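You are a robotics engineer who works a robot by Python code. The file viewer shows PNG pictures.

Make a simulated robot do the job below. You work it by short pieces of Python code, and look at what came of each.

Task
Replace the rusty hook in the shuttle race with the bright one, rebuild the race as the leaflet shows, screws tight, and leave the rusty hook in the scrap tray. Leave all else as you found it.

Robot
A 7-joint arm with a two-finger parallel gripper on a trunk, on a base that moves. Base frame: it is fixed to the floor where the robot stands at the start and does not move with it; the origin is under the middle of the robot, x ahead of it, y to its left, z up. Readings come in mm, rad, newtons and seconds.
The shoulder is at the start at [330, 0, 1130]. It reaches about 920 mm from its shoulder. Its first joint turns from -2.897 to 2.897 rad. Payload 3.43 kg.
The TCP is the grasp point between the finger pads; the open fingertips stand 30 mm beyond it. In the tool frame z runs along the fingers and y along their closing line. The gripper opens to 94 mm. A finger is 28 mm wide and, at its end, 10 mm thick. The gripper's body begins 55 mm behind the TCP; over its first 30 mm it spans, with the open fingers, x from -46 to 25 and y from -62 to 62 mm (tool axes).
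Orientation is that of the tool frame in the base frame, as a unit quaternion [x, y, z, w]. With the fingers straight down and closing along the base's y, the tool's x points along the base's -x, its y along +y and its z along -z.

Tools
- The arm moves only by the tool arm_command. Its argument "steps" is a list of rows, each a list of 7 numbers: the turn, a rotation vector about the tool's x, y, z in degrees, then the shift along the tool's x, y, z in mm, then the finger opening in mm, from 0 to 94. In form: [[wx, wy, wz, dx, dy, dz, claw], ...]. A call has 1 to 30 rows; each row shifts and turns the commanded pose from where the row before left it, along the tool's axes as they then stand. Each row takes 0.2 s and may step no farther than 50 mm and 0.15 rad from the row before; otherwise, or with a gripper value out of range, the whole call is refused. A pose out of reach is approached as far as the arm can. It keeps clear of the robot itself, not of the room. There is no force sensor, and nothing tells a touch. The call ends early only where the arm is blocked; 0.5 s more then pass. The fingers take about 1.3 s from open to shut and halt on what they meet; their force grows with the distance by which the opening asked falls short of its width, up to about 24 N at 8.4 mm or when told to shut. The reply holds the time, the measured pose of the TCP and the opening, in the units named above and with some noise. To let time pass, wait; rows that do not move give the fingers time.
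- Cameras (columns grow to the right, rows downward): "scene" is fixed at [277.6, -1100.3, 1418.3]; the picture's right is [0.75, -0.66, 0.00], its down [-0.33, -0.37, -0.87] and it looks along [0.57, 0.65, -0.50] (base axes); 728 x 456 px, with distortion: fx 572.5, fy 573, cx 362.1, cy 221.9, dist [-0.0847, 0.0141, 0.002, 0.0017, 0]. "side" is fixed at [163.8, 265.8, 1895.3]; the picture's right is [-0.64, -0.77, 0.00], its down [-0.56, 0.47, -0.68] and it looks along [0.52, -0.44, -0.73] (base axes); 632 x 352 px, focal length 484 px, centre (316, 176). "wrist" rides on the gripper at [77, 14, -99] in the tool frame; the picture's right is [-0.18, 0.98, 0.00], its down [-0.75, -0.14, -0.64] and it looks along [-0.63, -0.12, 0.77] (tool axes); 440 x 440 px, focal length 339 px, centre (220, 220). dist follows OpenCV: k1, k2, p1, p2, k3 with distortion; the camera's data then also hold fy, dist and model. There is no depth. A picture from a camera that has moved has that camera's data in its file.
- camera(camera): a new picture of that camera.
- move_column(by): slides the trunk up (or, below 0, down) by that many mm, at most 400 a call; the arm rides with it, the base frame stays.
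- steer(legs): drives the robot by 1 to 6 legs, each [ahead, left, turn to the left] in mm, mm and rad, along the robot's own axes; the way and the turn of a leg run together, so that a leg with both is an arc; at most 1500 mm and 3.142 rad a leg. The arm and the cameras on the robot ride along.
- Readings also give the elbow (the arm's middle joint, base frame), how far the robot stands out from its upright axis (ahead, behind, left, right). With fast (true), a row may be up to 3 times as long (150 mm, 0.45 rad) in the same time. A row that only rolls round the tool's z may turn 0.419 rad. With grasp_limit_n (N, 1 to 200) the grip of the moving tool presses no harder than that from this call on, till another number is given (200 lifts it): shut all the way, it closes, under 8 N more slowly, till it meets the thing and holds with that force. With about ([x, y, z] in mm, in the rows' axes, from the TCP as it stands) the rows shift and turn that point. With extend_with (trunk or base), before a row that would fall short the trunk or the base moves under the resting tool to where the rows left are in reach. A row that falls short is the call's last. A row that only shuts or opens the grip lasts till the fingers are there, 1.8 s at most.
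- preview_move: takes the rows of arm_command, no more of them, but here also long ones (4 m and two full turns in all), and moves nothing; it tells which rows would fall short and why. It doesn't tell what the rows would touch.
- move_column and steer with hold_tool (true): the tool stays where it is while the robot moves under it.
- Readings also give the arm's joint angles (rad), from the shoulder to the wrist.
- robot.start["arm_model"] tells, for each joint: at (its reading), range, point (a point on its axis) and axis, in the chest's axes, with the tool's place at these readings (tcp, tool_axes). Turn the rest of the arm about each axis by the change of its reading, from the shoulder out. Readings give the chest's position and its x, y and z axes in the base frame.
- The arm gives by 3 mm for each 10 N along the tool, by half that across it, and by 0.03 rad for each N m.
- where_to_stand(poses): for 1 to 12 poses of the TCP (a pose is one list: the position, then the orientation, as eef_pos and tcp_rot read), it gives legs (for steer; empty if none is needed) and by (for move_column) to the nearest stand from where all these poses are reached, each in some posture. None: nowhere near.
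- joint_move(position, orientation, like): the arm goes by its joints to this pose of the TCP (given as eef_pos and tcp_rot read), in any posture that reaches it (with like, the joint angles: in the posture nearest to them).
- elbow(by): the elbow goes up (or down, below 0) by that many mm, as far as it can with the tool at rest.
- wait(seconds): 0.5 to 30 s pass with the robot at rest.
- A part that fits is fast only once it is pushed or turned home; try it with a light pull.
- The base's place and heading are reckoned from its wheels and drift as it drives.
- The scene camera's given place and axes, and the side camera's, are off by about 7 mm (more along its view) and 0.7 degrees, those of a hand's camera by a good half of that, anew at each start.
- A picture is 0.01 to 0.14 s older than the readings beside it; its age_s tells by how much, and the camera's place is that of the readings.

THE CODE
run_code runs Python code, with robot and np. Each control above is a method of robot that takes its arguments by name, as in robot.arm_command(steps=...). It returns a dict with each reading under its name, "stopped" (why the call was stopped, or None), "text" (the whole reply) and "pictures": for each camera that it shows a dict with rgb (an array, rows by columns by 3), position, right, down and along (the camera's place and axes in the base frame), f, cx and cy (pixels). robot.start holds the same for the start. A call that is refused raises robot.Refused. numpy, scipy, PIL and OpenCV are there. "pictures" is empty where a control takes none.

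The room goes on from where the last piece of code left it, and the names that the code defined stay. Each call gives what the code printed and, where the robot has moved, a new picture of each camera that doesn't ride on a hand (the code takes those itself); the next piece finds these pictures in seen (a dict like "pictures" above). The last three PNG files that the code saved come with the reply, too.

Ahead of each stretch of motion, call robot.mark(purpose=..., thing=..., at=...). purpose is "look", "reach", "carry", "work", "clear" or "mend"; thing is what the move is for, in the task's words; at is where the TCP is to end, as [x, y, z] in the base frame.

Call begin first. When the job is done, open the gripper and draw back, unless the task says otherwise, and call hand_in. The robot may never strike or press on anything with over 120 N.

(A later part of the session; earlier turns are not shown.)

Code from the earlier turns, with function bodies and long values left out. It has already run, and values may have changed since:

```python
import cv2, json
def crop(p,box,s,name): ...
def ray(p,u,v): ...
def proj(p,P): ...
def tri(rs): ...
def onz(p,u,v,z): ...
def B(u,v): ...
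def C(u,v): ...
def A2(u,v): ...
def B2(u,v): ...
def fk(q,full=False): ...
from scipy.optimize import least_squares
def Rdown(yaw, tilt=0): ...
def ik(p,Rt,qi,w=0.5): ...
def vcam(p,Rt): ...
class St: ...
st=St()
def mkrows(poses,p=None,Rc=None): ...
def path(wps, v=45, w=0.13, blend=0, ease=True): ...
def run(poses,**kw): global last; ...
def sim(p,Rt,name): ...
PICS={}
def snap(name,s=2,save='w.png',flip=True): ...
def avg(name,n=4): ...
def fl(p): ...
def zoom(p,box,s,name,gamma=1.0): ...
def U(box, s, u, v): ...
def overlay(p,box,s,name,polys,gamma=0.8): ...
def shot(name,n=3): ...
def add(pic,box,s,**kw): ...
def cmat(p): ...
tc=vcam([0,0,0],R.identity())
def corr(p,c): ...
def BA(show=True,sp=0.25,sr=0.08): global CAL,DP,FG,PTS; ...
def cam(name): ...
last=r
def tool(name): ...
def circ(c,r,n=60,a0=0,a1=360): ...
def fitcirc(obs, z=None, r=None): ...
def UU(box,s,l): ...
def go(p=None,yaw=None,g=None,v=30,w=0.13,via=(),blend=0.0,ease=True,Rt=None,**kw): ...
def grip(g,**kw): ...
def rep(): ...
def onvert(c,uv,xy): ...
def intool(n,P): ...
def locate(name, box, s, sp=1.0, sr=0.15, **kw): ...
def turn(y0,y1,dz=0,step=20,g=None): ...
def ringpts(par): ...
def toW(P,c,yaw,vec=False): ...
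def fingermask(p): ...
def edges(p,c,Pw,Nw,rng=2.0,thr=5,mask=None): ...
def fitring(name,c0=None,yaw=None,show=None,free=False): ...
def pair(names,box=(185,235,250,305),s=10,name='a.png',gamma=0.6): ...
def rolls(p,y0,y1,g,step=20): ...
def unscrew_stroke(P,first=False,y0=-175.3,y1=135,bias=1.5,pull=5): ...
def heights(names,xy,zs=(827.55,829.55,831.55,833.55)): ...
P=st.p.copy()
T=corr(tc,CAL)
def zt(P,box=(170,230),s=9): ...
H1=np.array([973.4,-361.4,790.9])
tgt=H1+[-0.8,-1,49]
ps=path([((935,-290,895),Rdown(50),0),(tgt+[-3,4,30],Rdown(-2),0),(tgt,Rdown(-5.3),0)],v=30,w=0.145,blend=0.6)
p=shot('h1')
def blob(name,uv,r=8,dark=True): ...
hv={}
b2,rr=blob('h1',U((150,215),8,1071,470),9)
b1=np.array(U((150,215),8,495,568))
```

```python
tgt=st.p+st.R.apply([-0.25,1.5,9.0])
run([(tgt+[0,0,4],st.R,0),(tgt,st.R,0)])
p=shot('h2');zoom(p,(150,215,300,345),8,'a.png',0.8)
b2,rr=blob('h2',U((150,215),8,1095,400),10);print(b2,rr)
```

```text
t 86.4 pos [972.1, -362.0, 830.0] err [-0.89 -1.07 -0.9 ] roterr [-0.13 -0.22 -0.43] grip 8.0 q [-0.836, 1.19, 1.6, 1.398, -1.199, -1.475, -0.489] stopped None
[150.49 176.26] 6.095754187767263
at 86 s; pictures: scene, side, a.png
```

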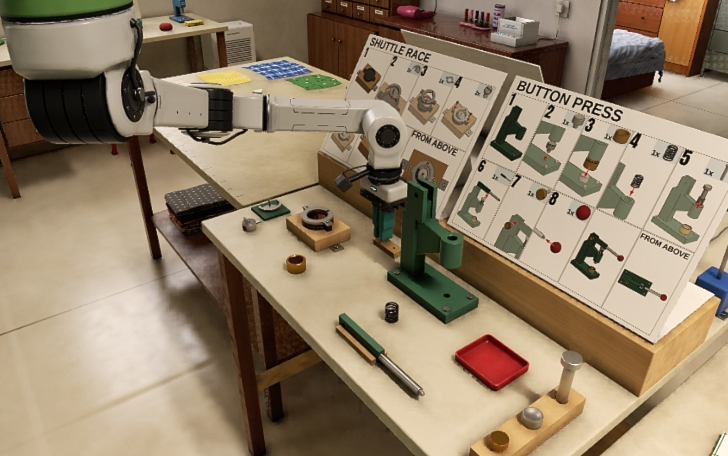

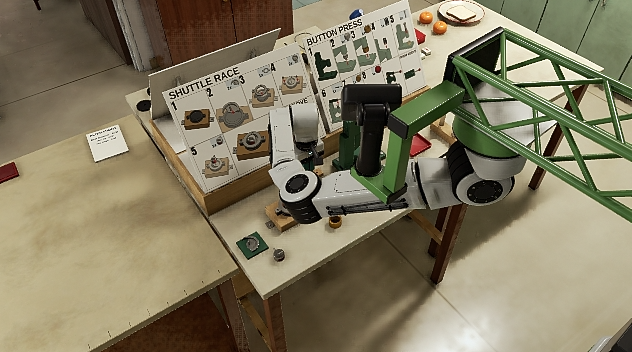

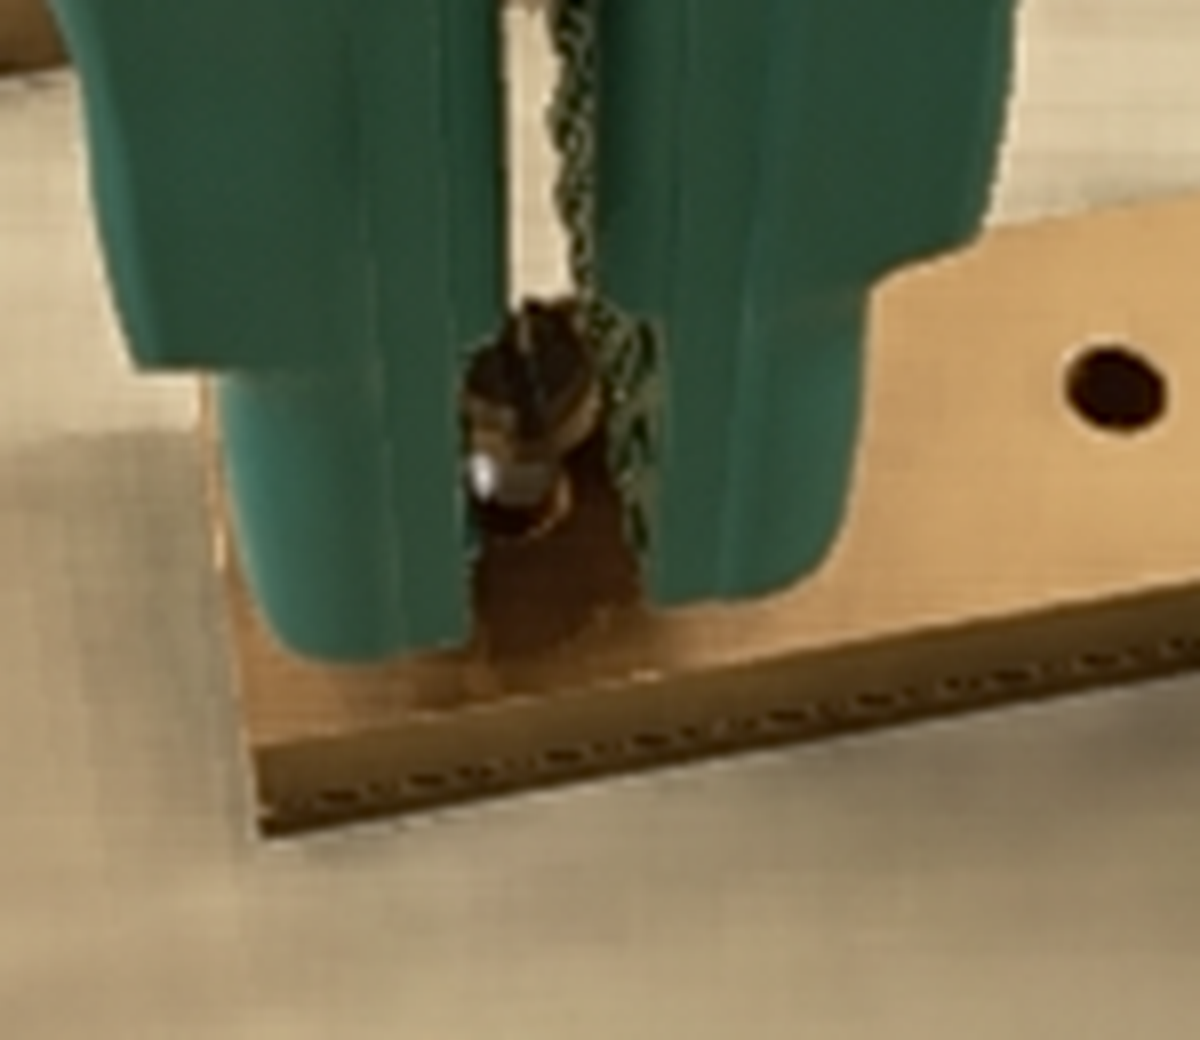

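```python
c1=onz(T,*U((150,215),8,241,822),48.6);h21=onz(T,156.14,166.1,48.6);print(c1-h21,np.linalg.norm(c1-h21))
for z in [39,39.6,40.2,41]:
    h=onz(T,*b2,z);c_=onz(T,*U((150,215),8,251,746),z);print(z,'hole1',h+[0.39,36.17,0],np.linalg.norm(c_-h))
```

```text
[13.75 52.88  0.  ] 54.6408789174268
39 hole1 [ 0.21  0.31 39.  ] 54.40515523460748
39.6 hole1 [-0.14  0.1  39.6 ] 54.645274727257444
40.2 hole1 [-0.5  -0.11 40.2 ] 54.885394219907425
41 hole1 [-0.97 -0.39 41.  ] 55.205553543440715
at 86 s; pictures: none, as the robot has not moved
```

```python
P=st.p.copy()
run([(P+[0,0,-z],st.R,0) for z in (2.5,5.5,9.0)])
p=shot('h3');zoom(p,(150,215,320,345),7,'a.png',0.6)
b3,rr=blob('h3',(144.5,185.5),10);print(b3,rr,onz(T,*b3,30.6)+[0.39,36.17,0])
```

```text
t 87.4 pos [971.6, -361.6, 822.4] err [-1.39 -0.67  0.5 ] roterr [-0.13 -0.22 -0.43] grip 8.0 q [-0.833, 1.178, 1.604, 1.384, -1.19, -1.466, -0.482] stopped None
[147.82 184.83] 6.24448178086684 [ 0.97  0.69 30.6 ]
at 87 s; pictures: scene, side, a.png
```

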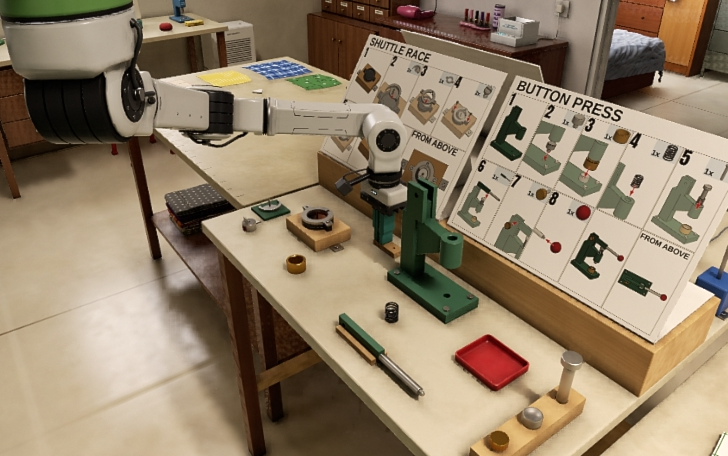

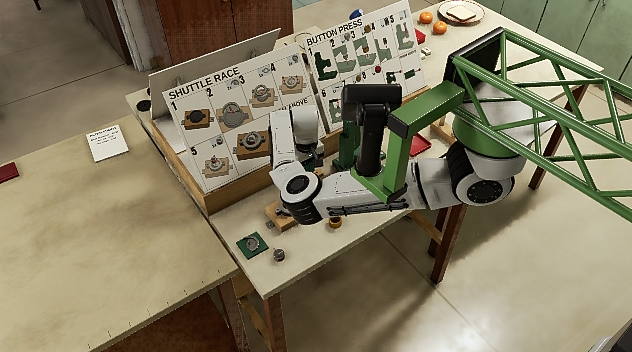

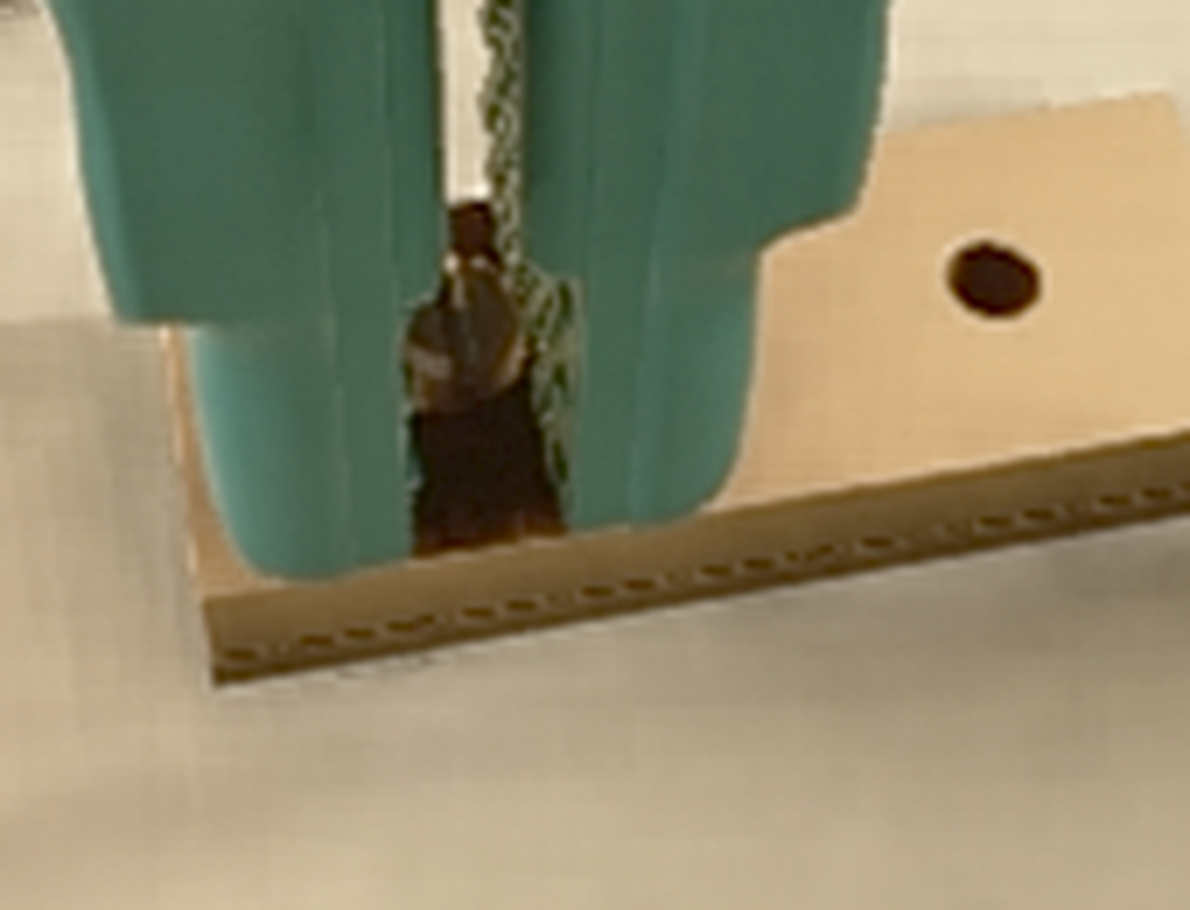

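```python
H1_CMD=st.p+[0,0,1.3]
robot.mark(purpose="clear",thing="left screw",at=(st.p+[0,0,20]).round().tolist())
run([(H1_CMD,st.R,0),(H1_CMD,st.R,16)])
p=shot('h4');zoom(p,(150,215,320,345),7,'a.png',0.6)
b,rr=blob('h4',b3,10);print(b,rr,[onz(T,*b,z)+[0.39,36.17,0] for z in (31,32,33)])
```

```text
t 88.3 pos [973.7, -361.6, 822.9] err [ 0.71 -0.67 -0.3 ] roterr [-0.13 -0.22 -0.43] grip 16.0 q [-0.831, 1.18, 1.602, 1.386, -1.19, -1.468, -0.482] stopped None
[147.98 183.7 ] 6.36586003883659 [array([ 1.3,  0.8, 31. ]), array([ 0.69,  0.43, 32.  ]), array([ 0.07,  0.06, 33.  ])]
at 88 s; pictures: scene, side, a.png
```

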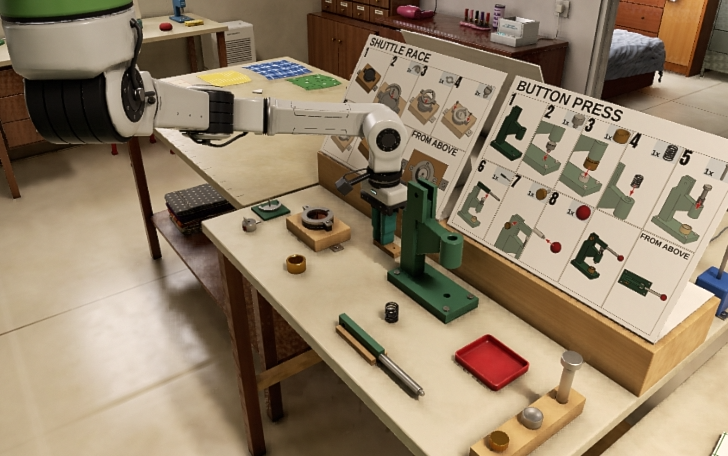

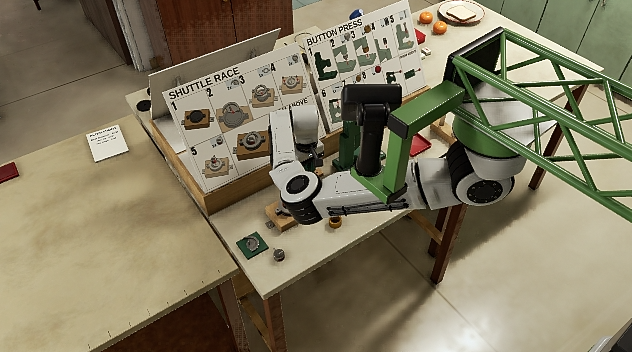

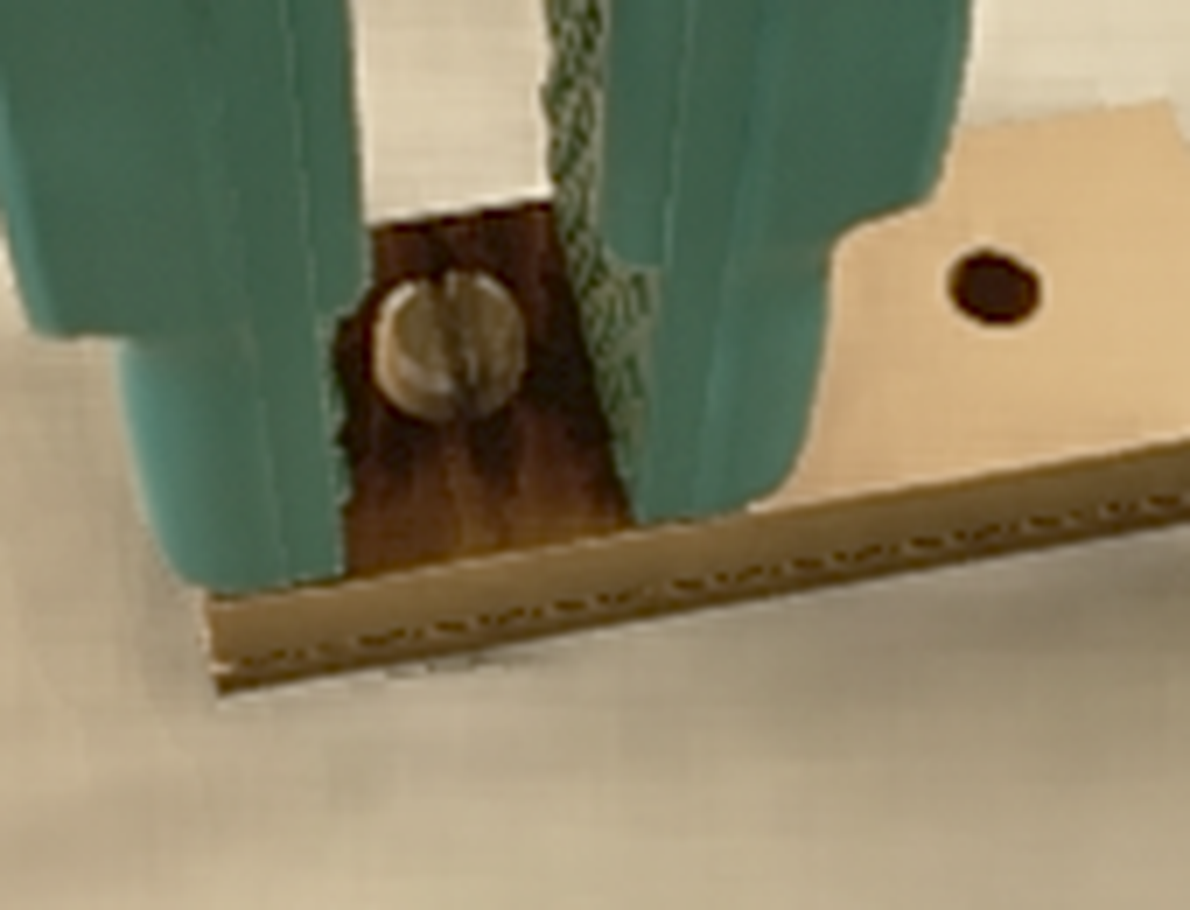

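```python
SRxy=np.array([894.45,-277.7])
tgt=np.array([893.3,-278.9,871])
robot.mark(purpose="reach",thing="right screw",at=[893,-279,857])
ps=path([(st.p+[0,0,22],st.R,16),((950,-335,878),Rdown(-20),18),((915,-298,884),Rdown(-100),18),(tgt+[1,-1,6],Rdown(-176),18),(tgt,Rdown(-185),18)],v=30,w=0.145,blend=0.6)
print(len(ps),robot.preview_move(steps=mkrows(ps))['text'])
run(ps);print(last['elbow'])
p=shot('sR1');fitring('sR1');zoom(p,(130,200,400,400),4.5,'a.png',0.8)
print(intool('sR1',[*SRxy,827.55]))
heights(['sR1'],SRxy,zs=(827.55,832.2))
```

```text
24 every row is in reach
t 93.5 pos [892.1, -278.5, 871.0] err [-1.2  0.4  0. ] roterr [ 0.22 -0.24 -0.84] grip 18.3 q [-1.119, 1.457, 1.833, 1.712, -1.412, -1.328, 2.613] stopped None
[649.3, -70.4, 1161.0]
sR1 n 162 med 0.18 true [ 893.46 -278.95  872.99] true-cmd [ 0.16 -0.05  1.99] true-read [ 1.36 -0.45  1.99] [ 0.14 -0.35 -0.76] sd [0.44 0.43 0.23] 
[ 0.59 -1.21 45.45]
at 94 s; pictures: scene, side, a.png
```

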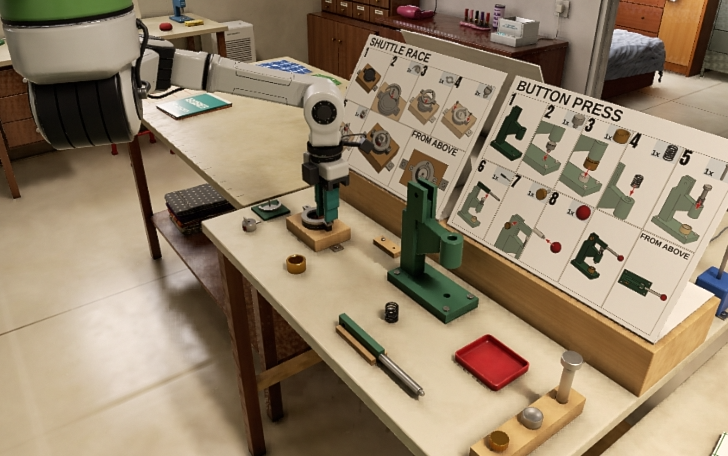

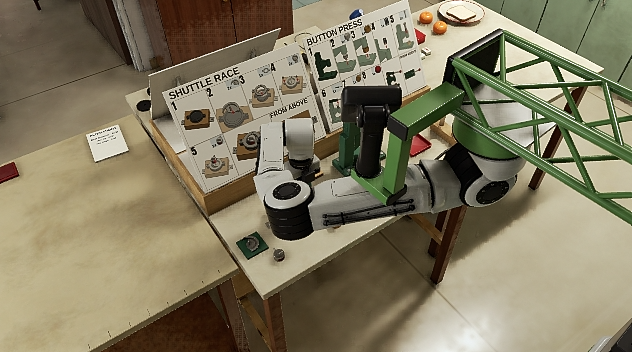

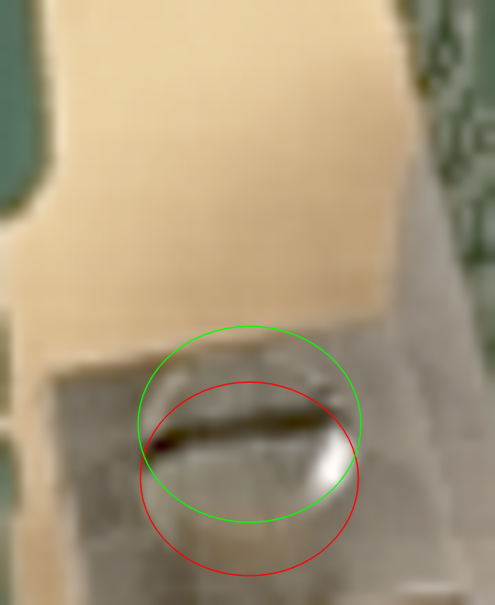

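```python
tgt=st.p+st.R.apply([0.55,-1.05,13.6]);print(tgt)
run([(tgt+[0,0,z],st.R,g) for z,g in ((8,17),(2.5,15),(0,15))])
p=shot('sR2');fitring('sR2');d=intool('sR2',[*SRxy,827.55]);print(d)
SRP=st.p.copy()
if np.abs(d[:2]).max()<0.8:
    robot.mark(purpose="work",thing="right screw",at=SRP.round().tolist())
    run([(SRP,st.R,0)]+rolls(SRP,-185,130,0));print(last['elbow'])
    p=shot('sR3');fitring('sR3');heights(['sR2','sR3'],SRxy)
```

```text
[ 893.94 -277.9   857.4 ]
t 94.6 pos [894.0, -279.0, 858.6] err [ 0.06 -1.1   1.2 ] roterr [ 0.22 -0.24 -0.62] grip 15.2 q [-1.115, 1.436, 1.847, 1.691, -1.393, -1.316, 2.621] stopped None
sR2 n 148 med 0.19 true [ 894.48 -277.57  859.31] true-cmd [0.54 0.33 1.91] true-read [0.48 1.43 0.71] [ 0.13 -0.25 -0.76] sd [0.35 0.31 0.23] 
[-0.15  0.22 31.76]
t 99.3 pos [892.8, -277.7, 860.6] err [-1.14  0.2   3.2 ] roterr [ 0.16 -0.2  -0.05] grip 8.6 q [-1.171, 0.935, 1.36, 1.728, -0.949, -1.831, -2.672] stopped None
[608.6, -118.0, 1003.2]
sR3 n 92 med 0.08 true [ 894.66 -277.62  859.02] true-cmd [0.72 0.29 1.62] true-read [ 1.86  0.08 -1.58] [ 0.32 -0.2   0.13] sd [0.39 0.44 0.33]
at 99 s; pictures: scene, side, a.png
```

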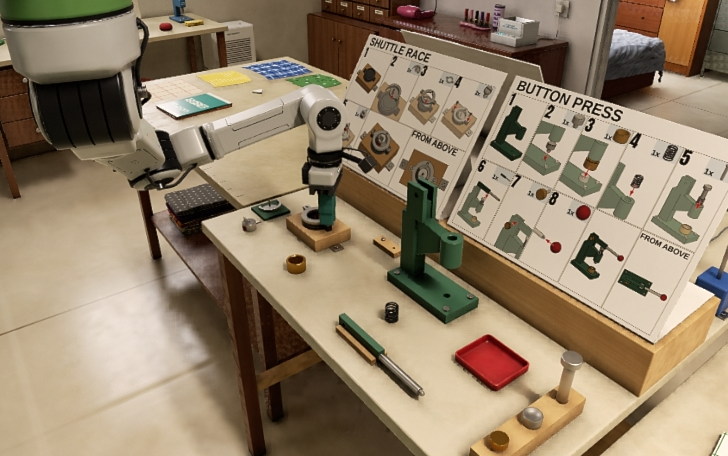

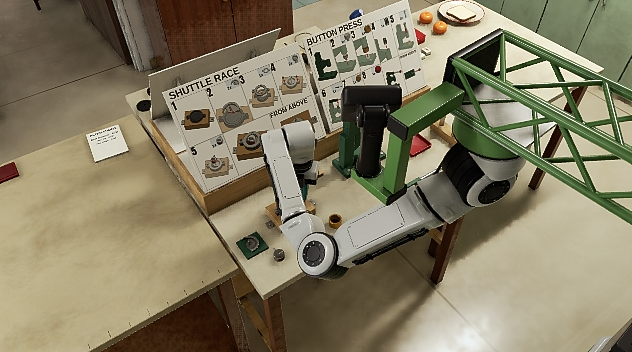

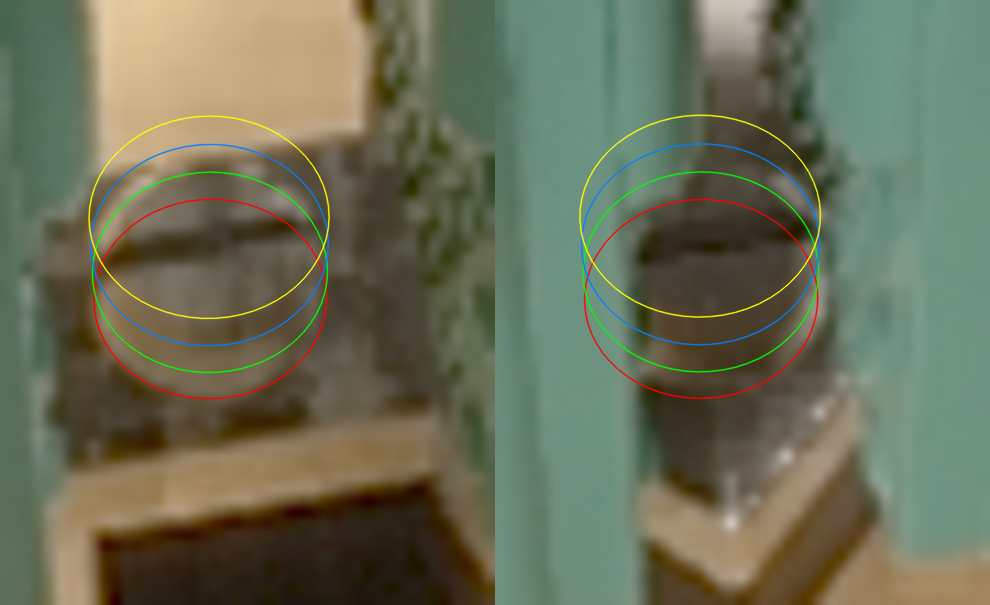

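```python
robot.mark(purpose="work",thing="right screw",at=(SRP+[0,0,3]).round().tolist())
for k in range(1,5):
    P=SRP+[0,0,0.45*k];b=1.0 if k<4 else 3.0
    run([(P,st.R,15)]+rolls(P,130,-185,15,22))
    if last['stopped']: break
    run([(P,st.R,0)]+([(P+[0,0,b],st.R,0)] if k==4 else [])+rolls(P+[0,0,b if k==4 else 0],-185,130,0)+([(P+[0,0,5.5],Rdown(130),0)] if k==4 else []))
    if last['stopped']: break
    p=shot('sR%d'%(3+k));fitring('sR%d'%(3+k))
heights(['sR5','sR6','sR7'],SRxy)
```

```text
t 103.5 pos [892.7, -277.3, 859.3] err [-1.24  0.6   1.45] roterr [-0.01 -0.23 -0.62] grip 15.1 q [-1.114, 1.452, 1.866, 1.695, -1.407, -1.292, 2.616] stopped None
t 108.0 pos [892.6, -277.6, 858.7] err [-1.34  0.3   0.85] roterr [ 0.16 -0.2  -0.05] grip 7.9 q [-1.176, 0.942, 1.367, 1.73, -0.955, -1.826, -2.672] stopped None
sR4 n 33 med 0.49 true [ 894.28 -277.01  860.17] true-cmd [0.34 0.89 2.32] true-read [1.68 0.59 1.47] [ 0.57 -0.95  0.8 ] sd [0.43 0.42 0.57] 
t 112.4 pos [893.3, -278.7, 858.9] err [-0.64 -0.8   0.6 ] roterr [ 0.1  -0.23 -0.5 ] grip 15.1 q [-1.112, 1.452, 1.859, 1.695, -1.41, -1.3, 2.615] stopped None
t 116.9 pos [893.8, -276.9, 860.5] err [-0.14  1.    2.2 ] roterr [ 0.21 -0.1  -0.16] grip 7.8 q [-1.173, 0.963, 1.386, 1.726, -0.976, -1.812, -2.686] stopped None
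sR5 n 49 med 0.19 true [ 894.95 -275.99  861.73] true-cmd [1.01 1.91 3.43] true-read [1.15 0.91 1.23] [ 0.25 -0.08 -0.18] sd [0.44 0.41 0.52] 
t 121.4 pos [893.1, -277.5, 859.8] err [-0.84  0.4   1.05] roterr [ 0.23  0.1  -0.5 ] grip 15.3 q [-1.108, 1.459, 1.864, 1.691, -1.417, -1.299, 2.618] stopped None
t 125.9 pos [893.3, -276.9, 859.0] err [-0.64  1.    0.25] roterr [ 0.11 -0.3  -0.31] grip 7.9 q [-1.18, 0.974, 1.4, 1.73, -0.984, -1.794, -2.691] stopped None
sR6 n 25 med 0.32 true [ 895.39 -280.49  861.59] true-cmd [ 1.45 -2.59  2.84] true-read [ 2.09 -3.59  2.59] [ 0.01 -0.45 -0.3 ] sd [0.42 0.44 0.6 ] 
t 130.1 pos [892.2, -279.0, 860.8] err [-1.74 -1.1   1.6 ] roterr [-0.   -0.11 -0.5 ] grip 15.0 q [-1.108, 1.463, 1.866, 1.696, -1.417, -1.293, 2.611] stopped None
t 134.8 pos [893.4, -279.2, 862.7] err [-0.54 -1.3  -2.  ] roterr [ 0.11 -0.3  -0.05] grip 8.0 q [-1.175, 0.956, 1.374, 1.735, -0.972, -1.82, -2.686] stopped None
sR7 n 34 med 0.33 true [ 895.5  -274.11  858.49] true-cmd [ 1.56  3.79 -6.21] true-read [ 2.1   5.09 -4.21] [ 0.04 -0.31 -0.17] sd [0.43 0.4  0.64]
at 135 s; pictures: scene, side, a.png
```

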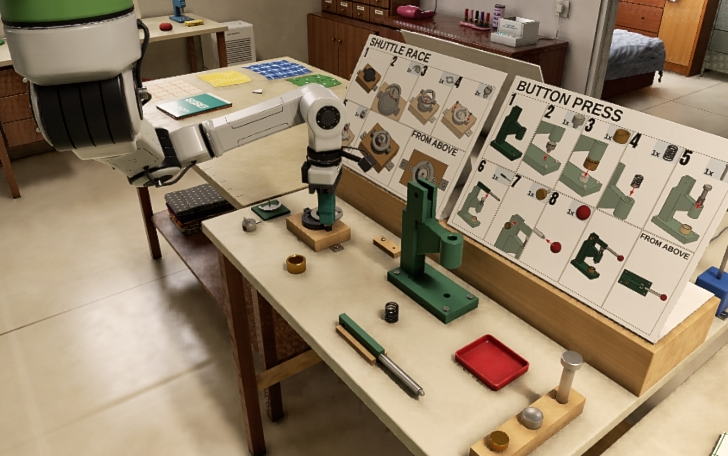

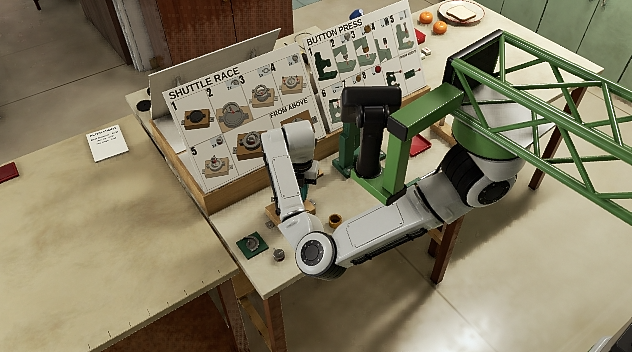

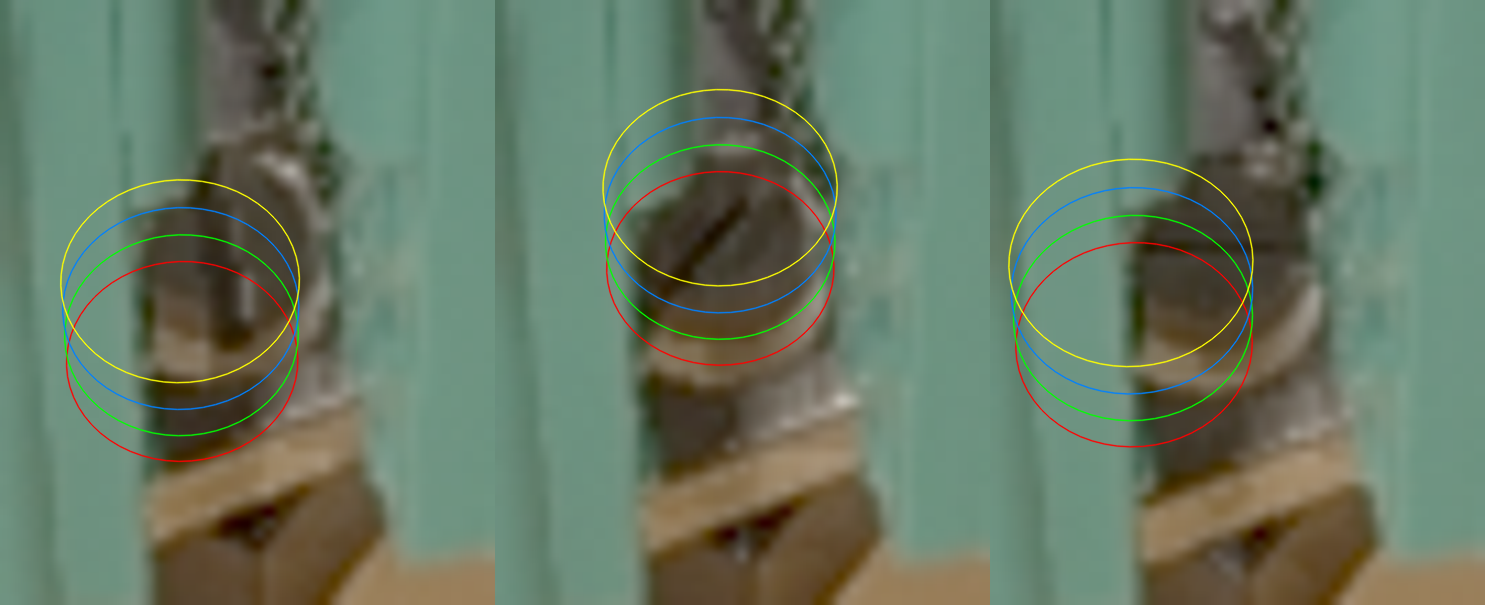

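```python
im=np.vstack([np.hstack([fl(PICS[k])[130:400,40:400] for k in ks]) for ks in (['sR3','sR4'],['sR5','sR7'])]);crop(im,(0,0,720,540),2,'a.png')
crop(robot.camera(camera='scene')['pictures']['scene'],(280,180,360,255),12,'b.png')
```

```text
at 135 s; pictures: a.png, b.png
```

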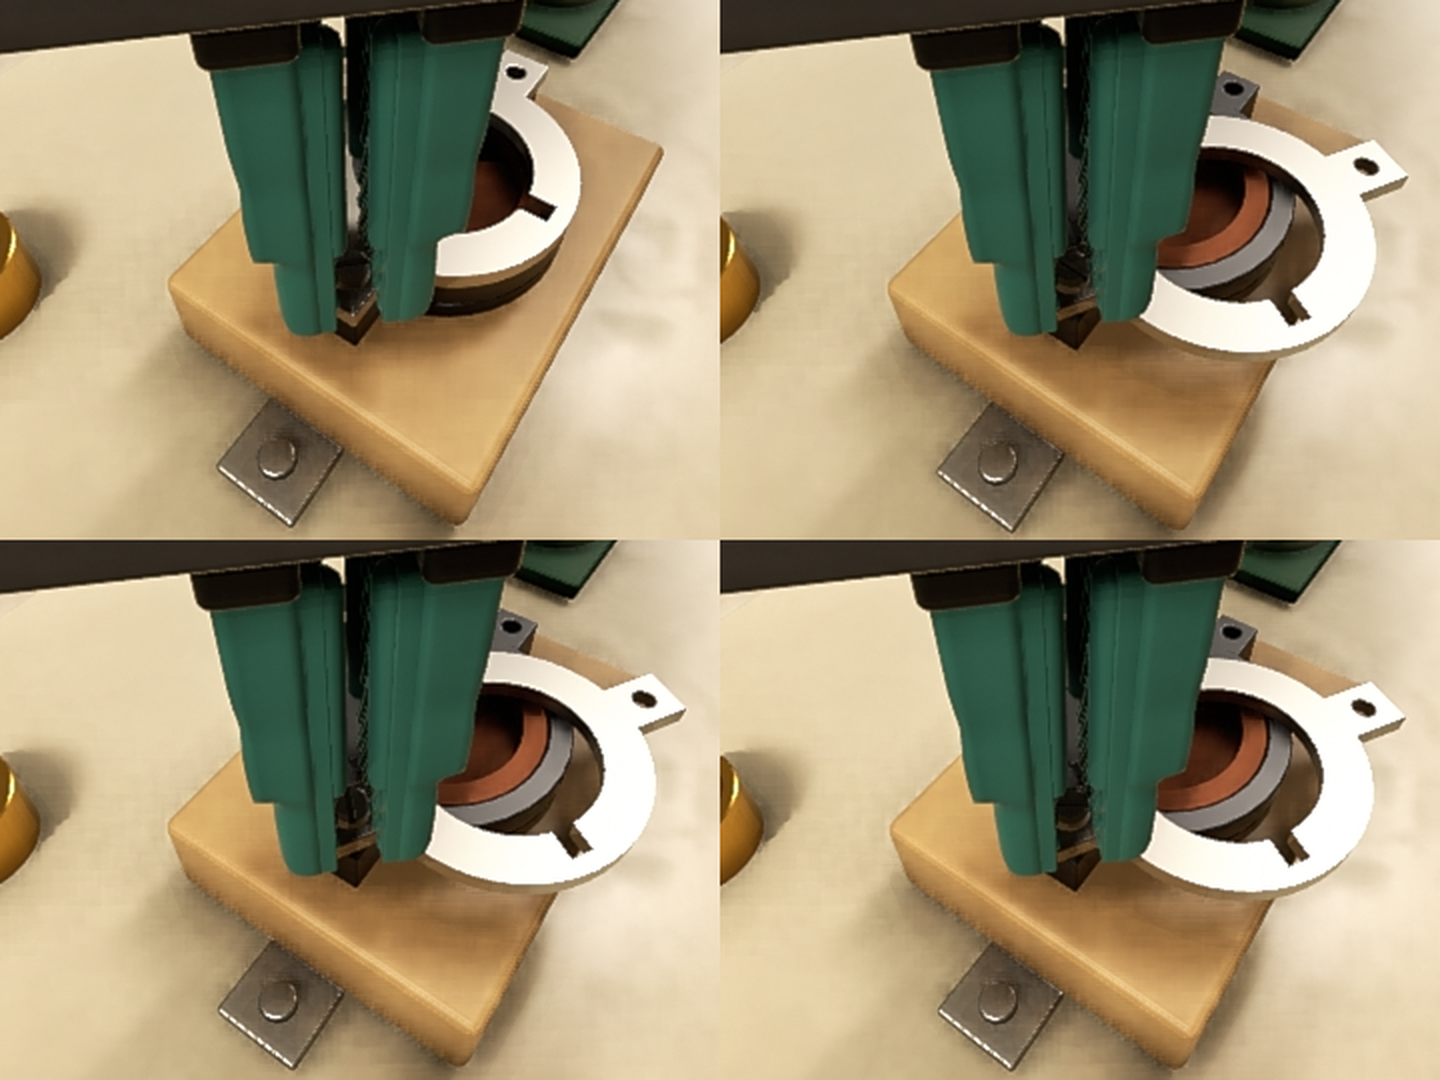

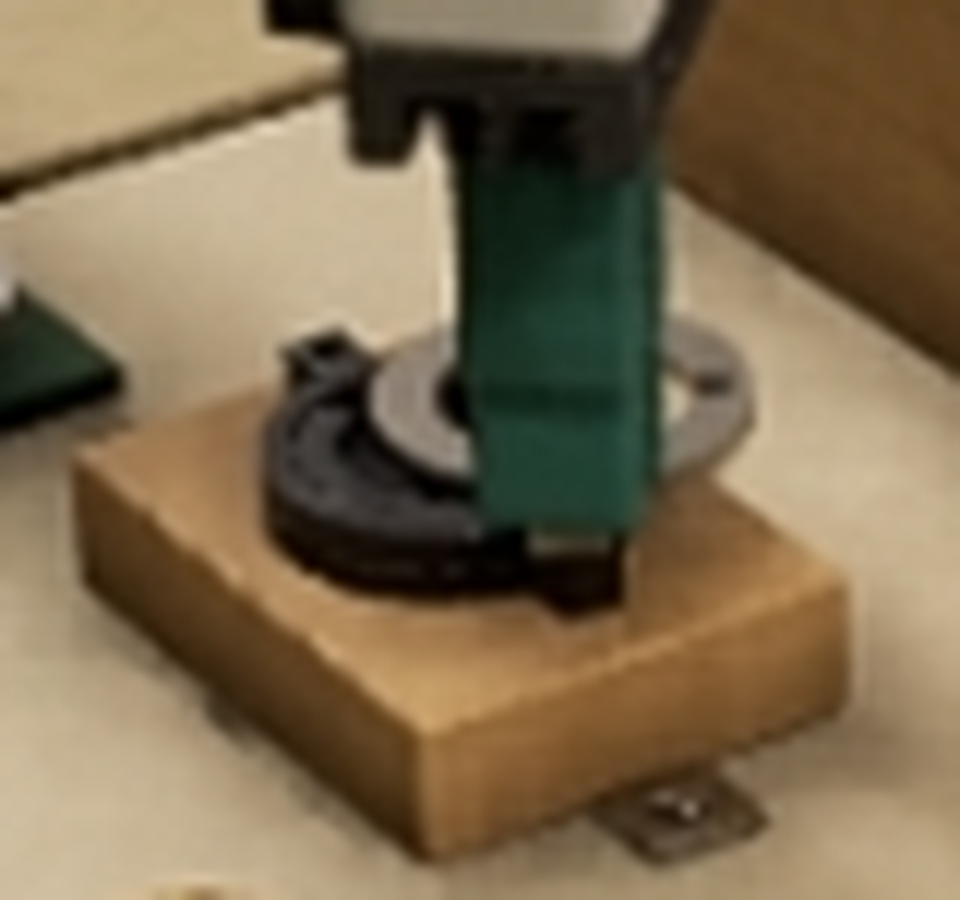

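```python
def match(a,b,uv,r=9,s=8):
    A=PICS[a]['rgb'].astype('f4').mean(2);Bm=PICS[b]['rgb'].astype('f4').mean(2);u,v=int(uv[0]),int(uv[1])
    t=A[v-r:v+r,u-r:u+r];w=Bm[v-r-s:v+r+s,u-r-s:u+r+s];k=4
    m=cv2.matchTemplate(cv2.resize(w,None,fx=k,fy=k,interpolation=cv2.INTER_CUBIC),cv2.resize(t,None,fx=k,fy=k,interpolation=cv2.INTER_CUBIC),cv2.TM_CCOEFF_NORMED)
    j,i=np.unravel_index(m.argmax(),m.shape);return np.array(uv)+[i/k-s,j/k-s],m.max()
def relpose(ref,name,feats):
    P=np.array([onz(cam(ref),*uv,z) for uv,z in feats]);ms=[match(ref,name,uv) for uv,z in feats];uv=np.array([m[0] for m in ms]);p=PICS[name]
    f=lambda d: np.r_[((proj(corr(p,CAL+d),P)-uv)/0.25).ravel(),(d-DP[ref])/[2,2,2,.12,.12,.12]]
    r=least_squares(f,DP[ref],loss='soft_l1');DP[name]=r.x;tp,tR=tool(name)
    print(name,'true',tp,'true-cmd',tp-p['cp'],'res',np.abs(r.fun[:-6]*0.25).max().round(2),'q',np.round([m[1] for m in ms],2))
F3=[(U((40,130),2,u,v),z) for u,v,z in [(170,283,807),(472,492,807),(218,467,780),(291,524,780),(570,58,780),(355,344,808)]]
for n in ['sR4','sR5','sR6','sR7']: relpose('sR3',n,F3)
heights(['sR5','sR6','sR7'],SRxy)
```

```text
sR4 true [ 893.94 -276.62  859.2 ] true-cmd [0.   1.28 1.35] res 4.94 q [0.98 0.78 0.92 0.94 1.   0.99]
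sR5 true [ 894.53 -277.18  859.36] true-cmd [0.59 0.72 1.06] res 4.73 q [0.99 0.78 0.97 0.94 1.   0.99]
sR6 true [ 893.87 -276.78  859.03] true-cmd [-0.07  1.12  0.28] res 3.2 q [0.98 0.8  0.96 0.93 1.   0.98]
sR7 true [ 894.51 -277.17  861.5 ] true-cmd [ 0.57  0.73 -3.2 ] res 5.1 q [0.98 0.77 0.96 0.94 1.   0.99]
at 135 s; pictures: a.png
```

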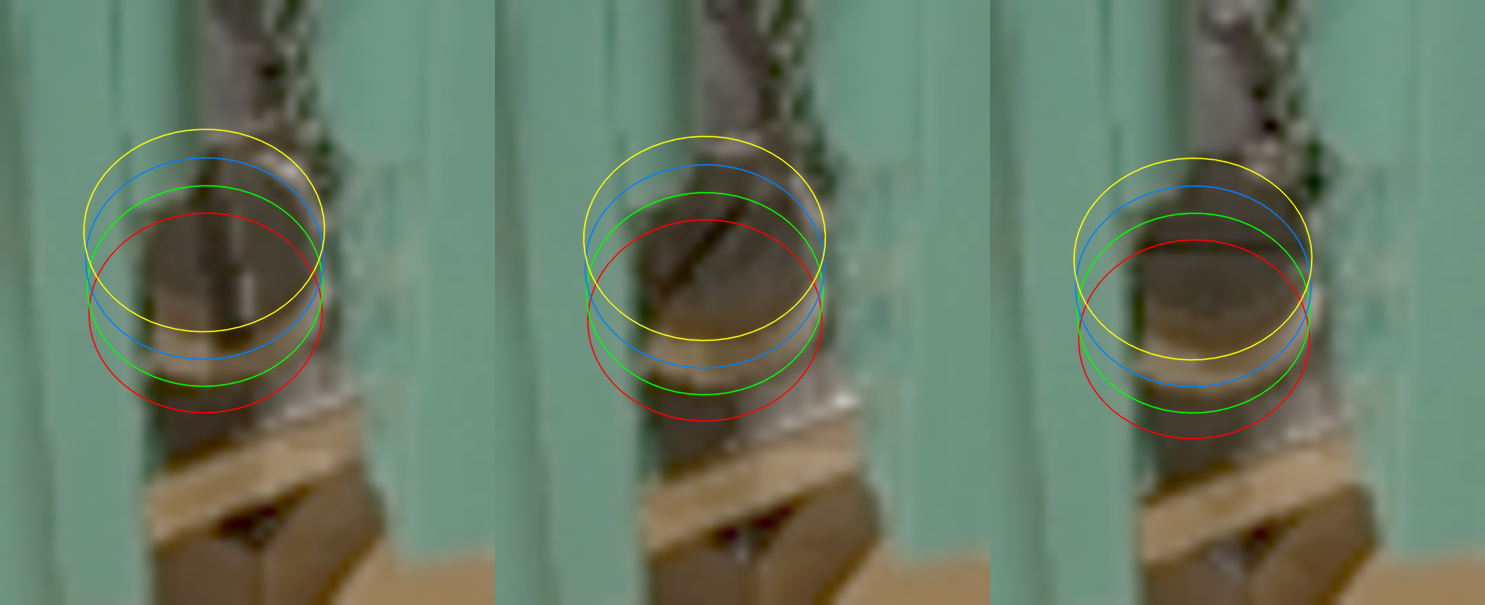

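```python
P=SRP+[0,0,2.8]
robot.mark(purpose="work",thing="right screw",at=(P+[0,0,5.5]).round().tolist())
run([(P,st.R,0),(P,st.R,15)]+rolls(P,130,-185,15,22))
run([(P,st.R,0),(P+[0,0,3],st.R,0)]+rolls(P+[0,0,3],-185,130,0)+[(P+[0,0,5.5],Rdown(130),0)])
p=shot('sR8');F3=[F3[i] for i in (0,2,3,4,5)];relpose('sR3','sR8',F3);heights(['sR7','sR8'],SRxy)
crop(fl(p),(40,130,400,400),3,'b.png')
```

```text
t 139.2 pos [893.4, -277.6, 861.1] err [-0.54  0.3   0.9 ] roterr [-0.   -0.11 -0.39] grip 15.1 q [-1.112, 1.447, 1.862, 1.688, -1.405, -1.299, 2.618] stopped None
t 144.1 pos [893.7, -278.8, 865.5] err [-0.24 -0.9  -0.2 ] roterr [ 0.11 -0.3  -0.21] grip 7.8 q [-1.175, 0.993, 1.4, 1.731, -1.011, -1.796, -2.705] stopped None
sR8 true [ 894.46 -277.57  865.24] true-cmd [ 0.52  0.34 -0.46] res 0.11 q [0.94 0.96 0.95 1.   0.98]
at 144 s; pictures: scene, side, a.png, b.png
```

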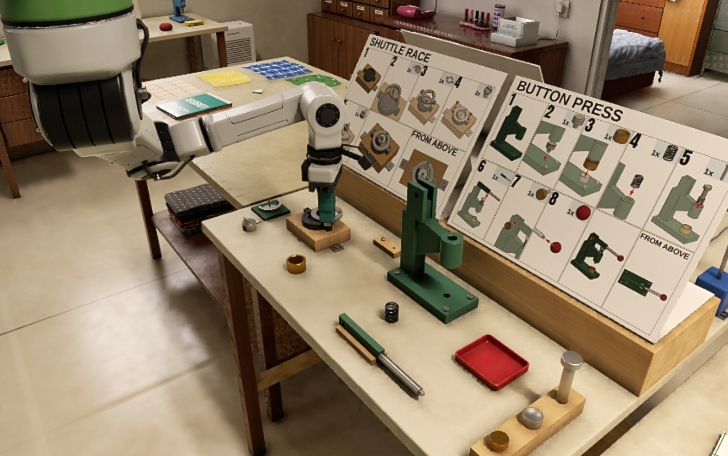

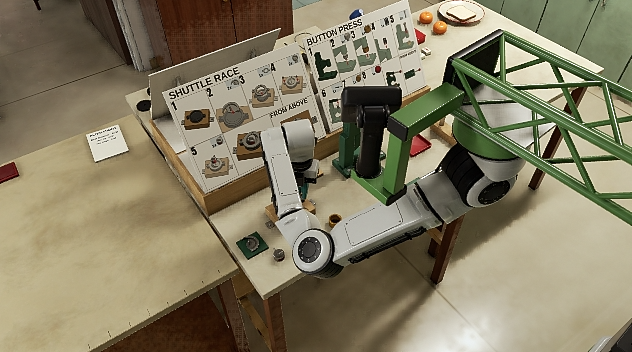

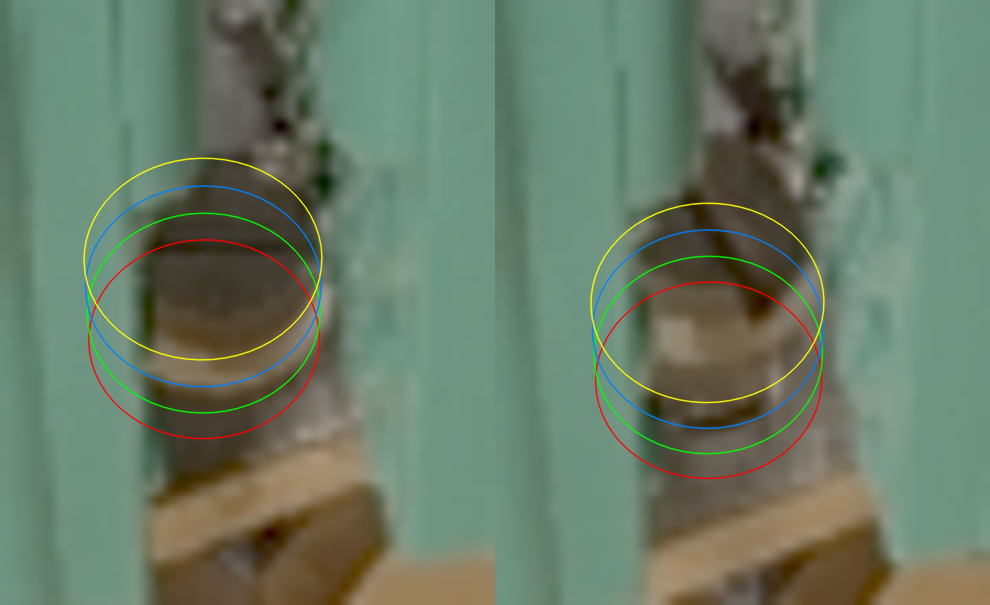

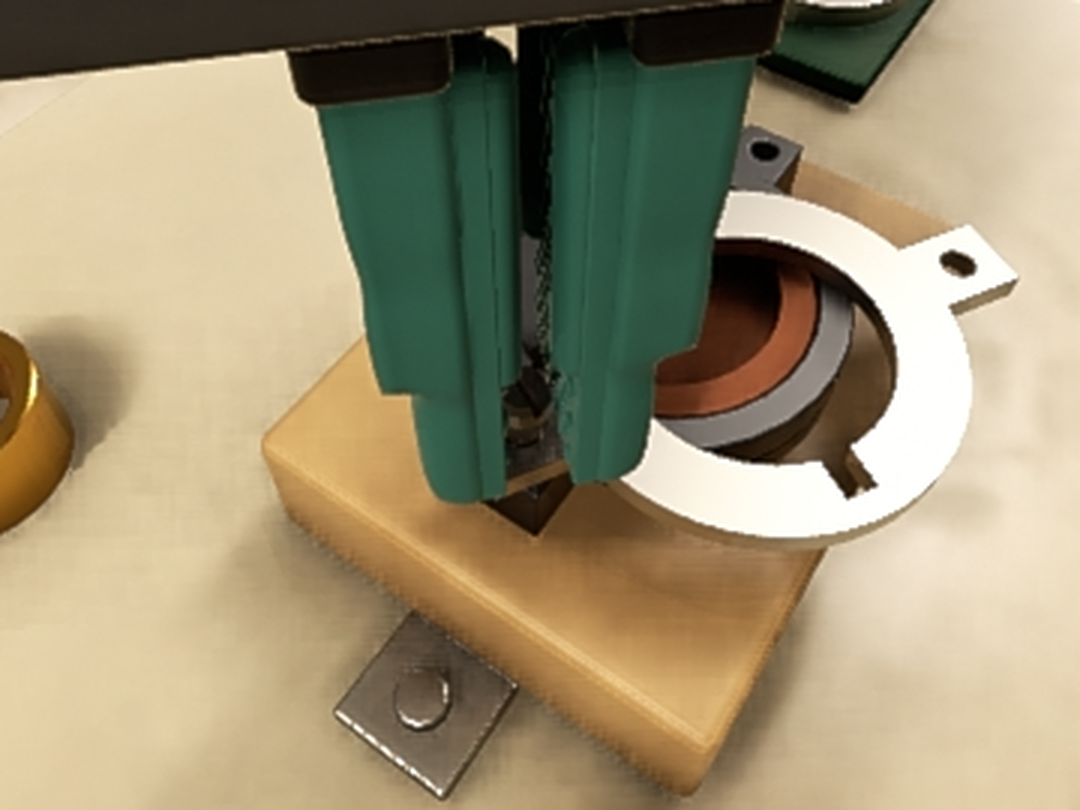

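```python
H2_CMD=H1_CMD+[-3.3,-36.0,0]
robot.mark(purpose="carry",thing="right screw",at=H2_CMD.round().tolist())
P=st.p.copy()
run([(P+[0,0,z],st.R,0) for z in (2.5,7,14,21,24)])
p=shot('sR9');zoom(p,(60,170,400,440),4,'b.png',0.9)
if last['gripper_width']>6:
    tgt=H2_CMD+[0,0,9]
    ps=path([((915,-315,895),Rdown(55),0),(tgt+[-6,8,42],Rdown(-2),0),(tgt+[0,0,14],Rdown(-5.3),0)],v=30,w=0.145,blend=0.6)+[(tgt+[0,0,z],Rdown(-5.3),0) for z in (5,0)]
    print(len(ps),robot.preview_move(steps=mkrows(ps))['text'])
    run(ps);print(last['elbow'])
    p=shot('h5');zoom(p,(110,215,280,345),8,'a.png',0.7)
```

```text
t 145.3 pos [893.9, -278.0, 890.1] err [-0.04 -0.1   0.4 ] roterr [-0.04 -0.36 -0.41] grip 7.8 q [-1.161, 1.018, 1.36, 1.754, -1.042, -1.84, -2.721] stopped None
20 every row is in reach
t 149.8 pos [969.5, -399.3, 832.5] err [-0.19 -2.37  0.3 ] roterr [ 0.33 -0.24 -0.09] grip 7.8 q [-0.768, 1.196, 1.599, 1.421, -1.196, -1.491, -0.581] stopped None
[732.5, -174.0, 1079.7]
at 150 s; pictures: scene, side, b.png, a.png
```

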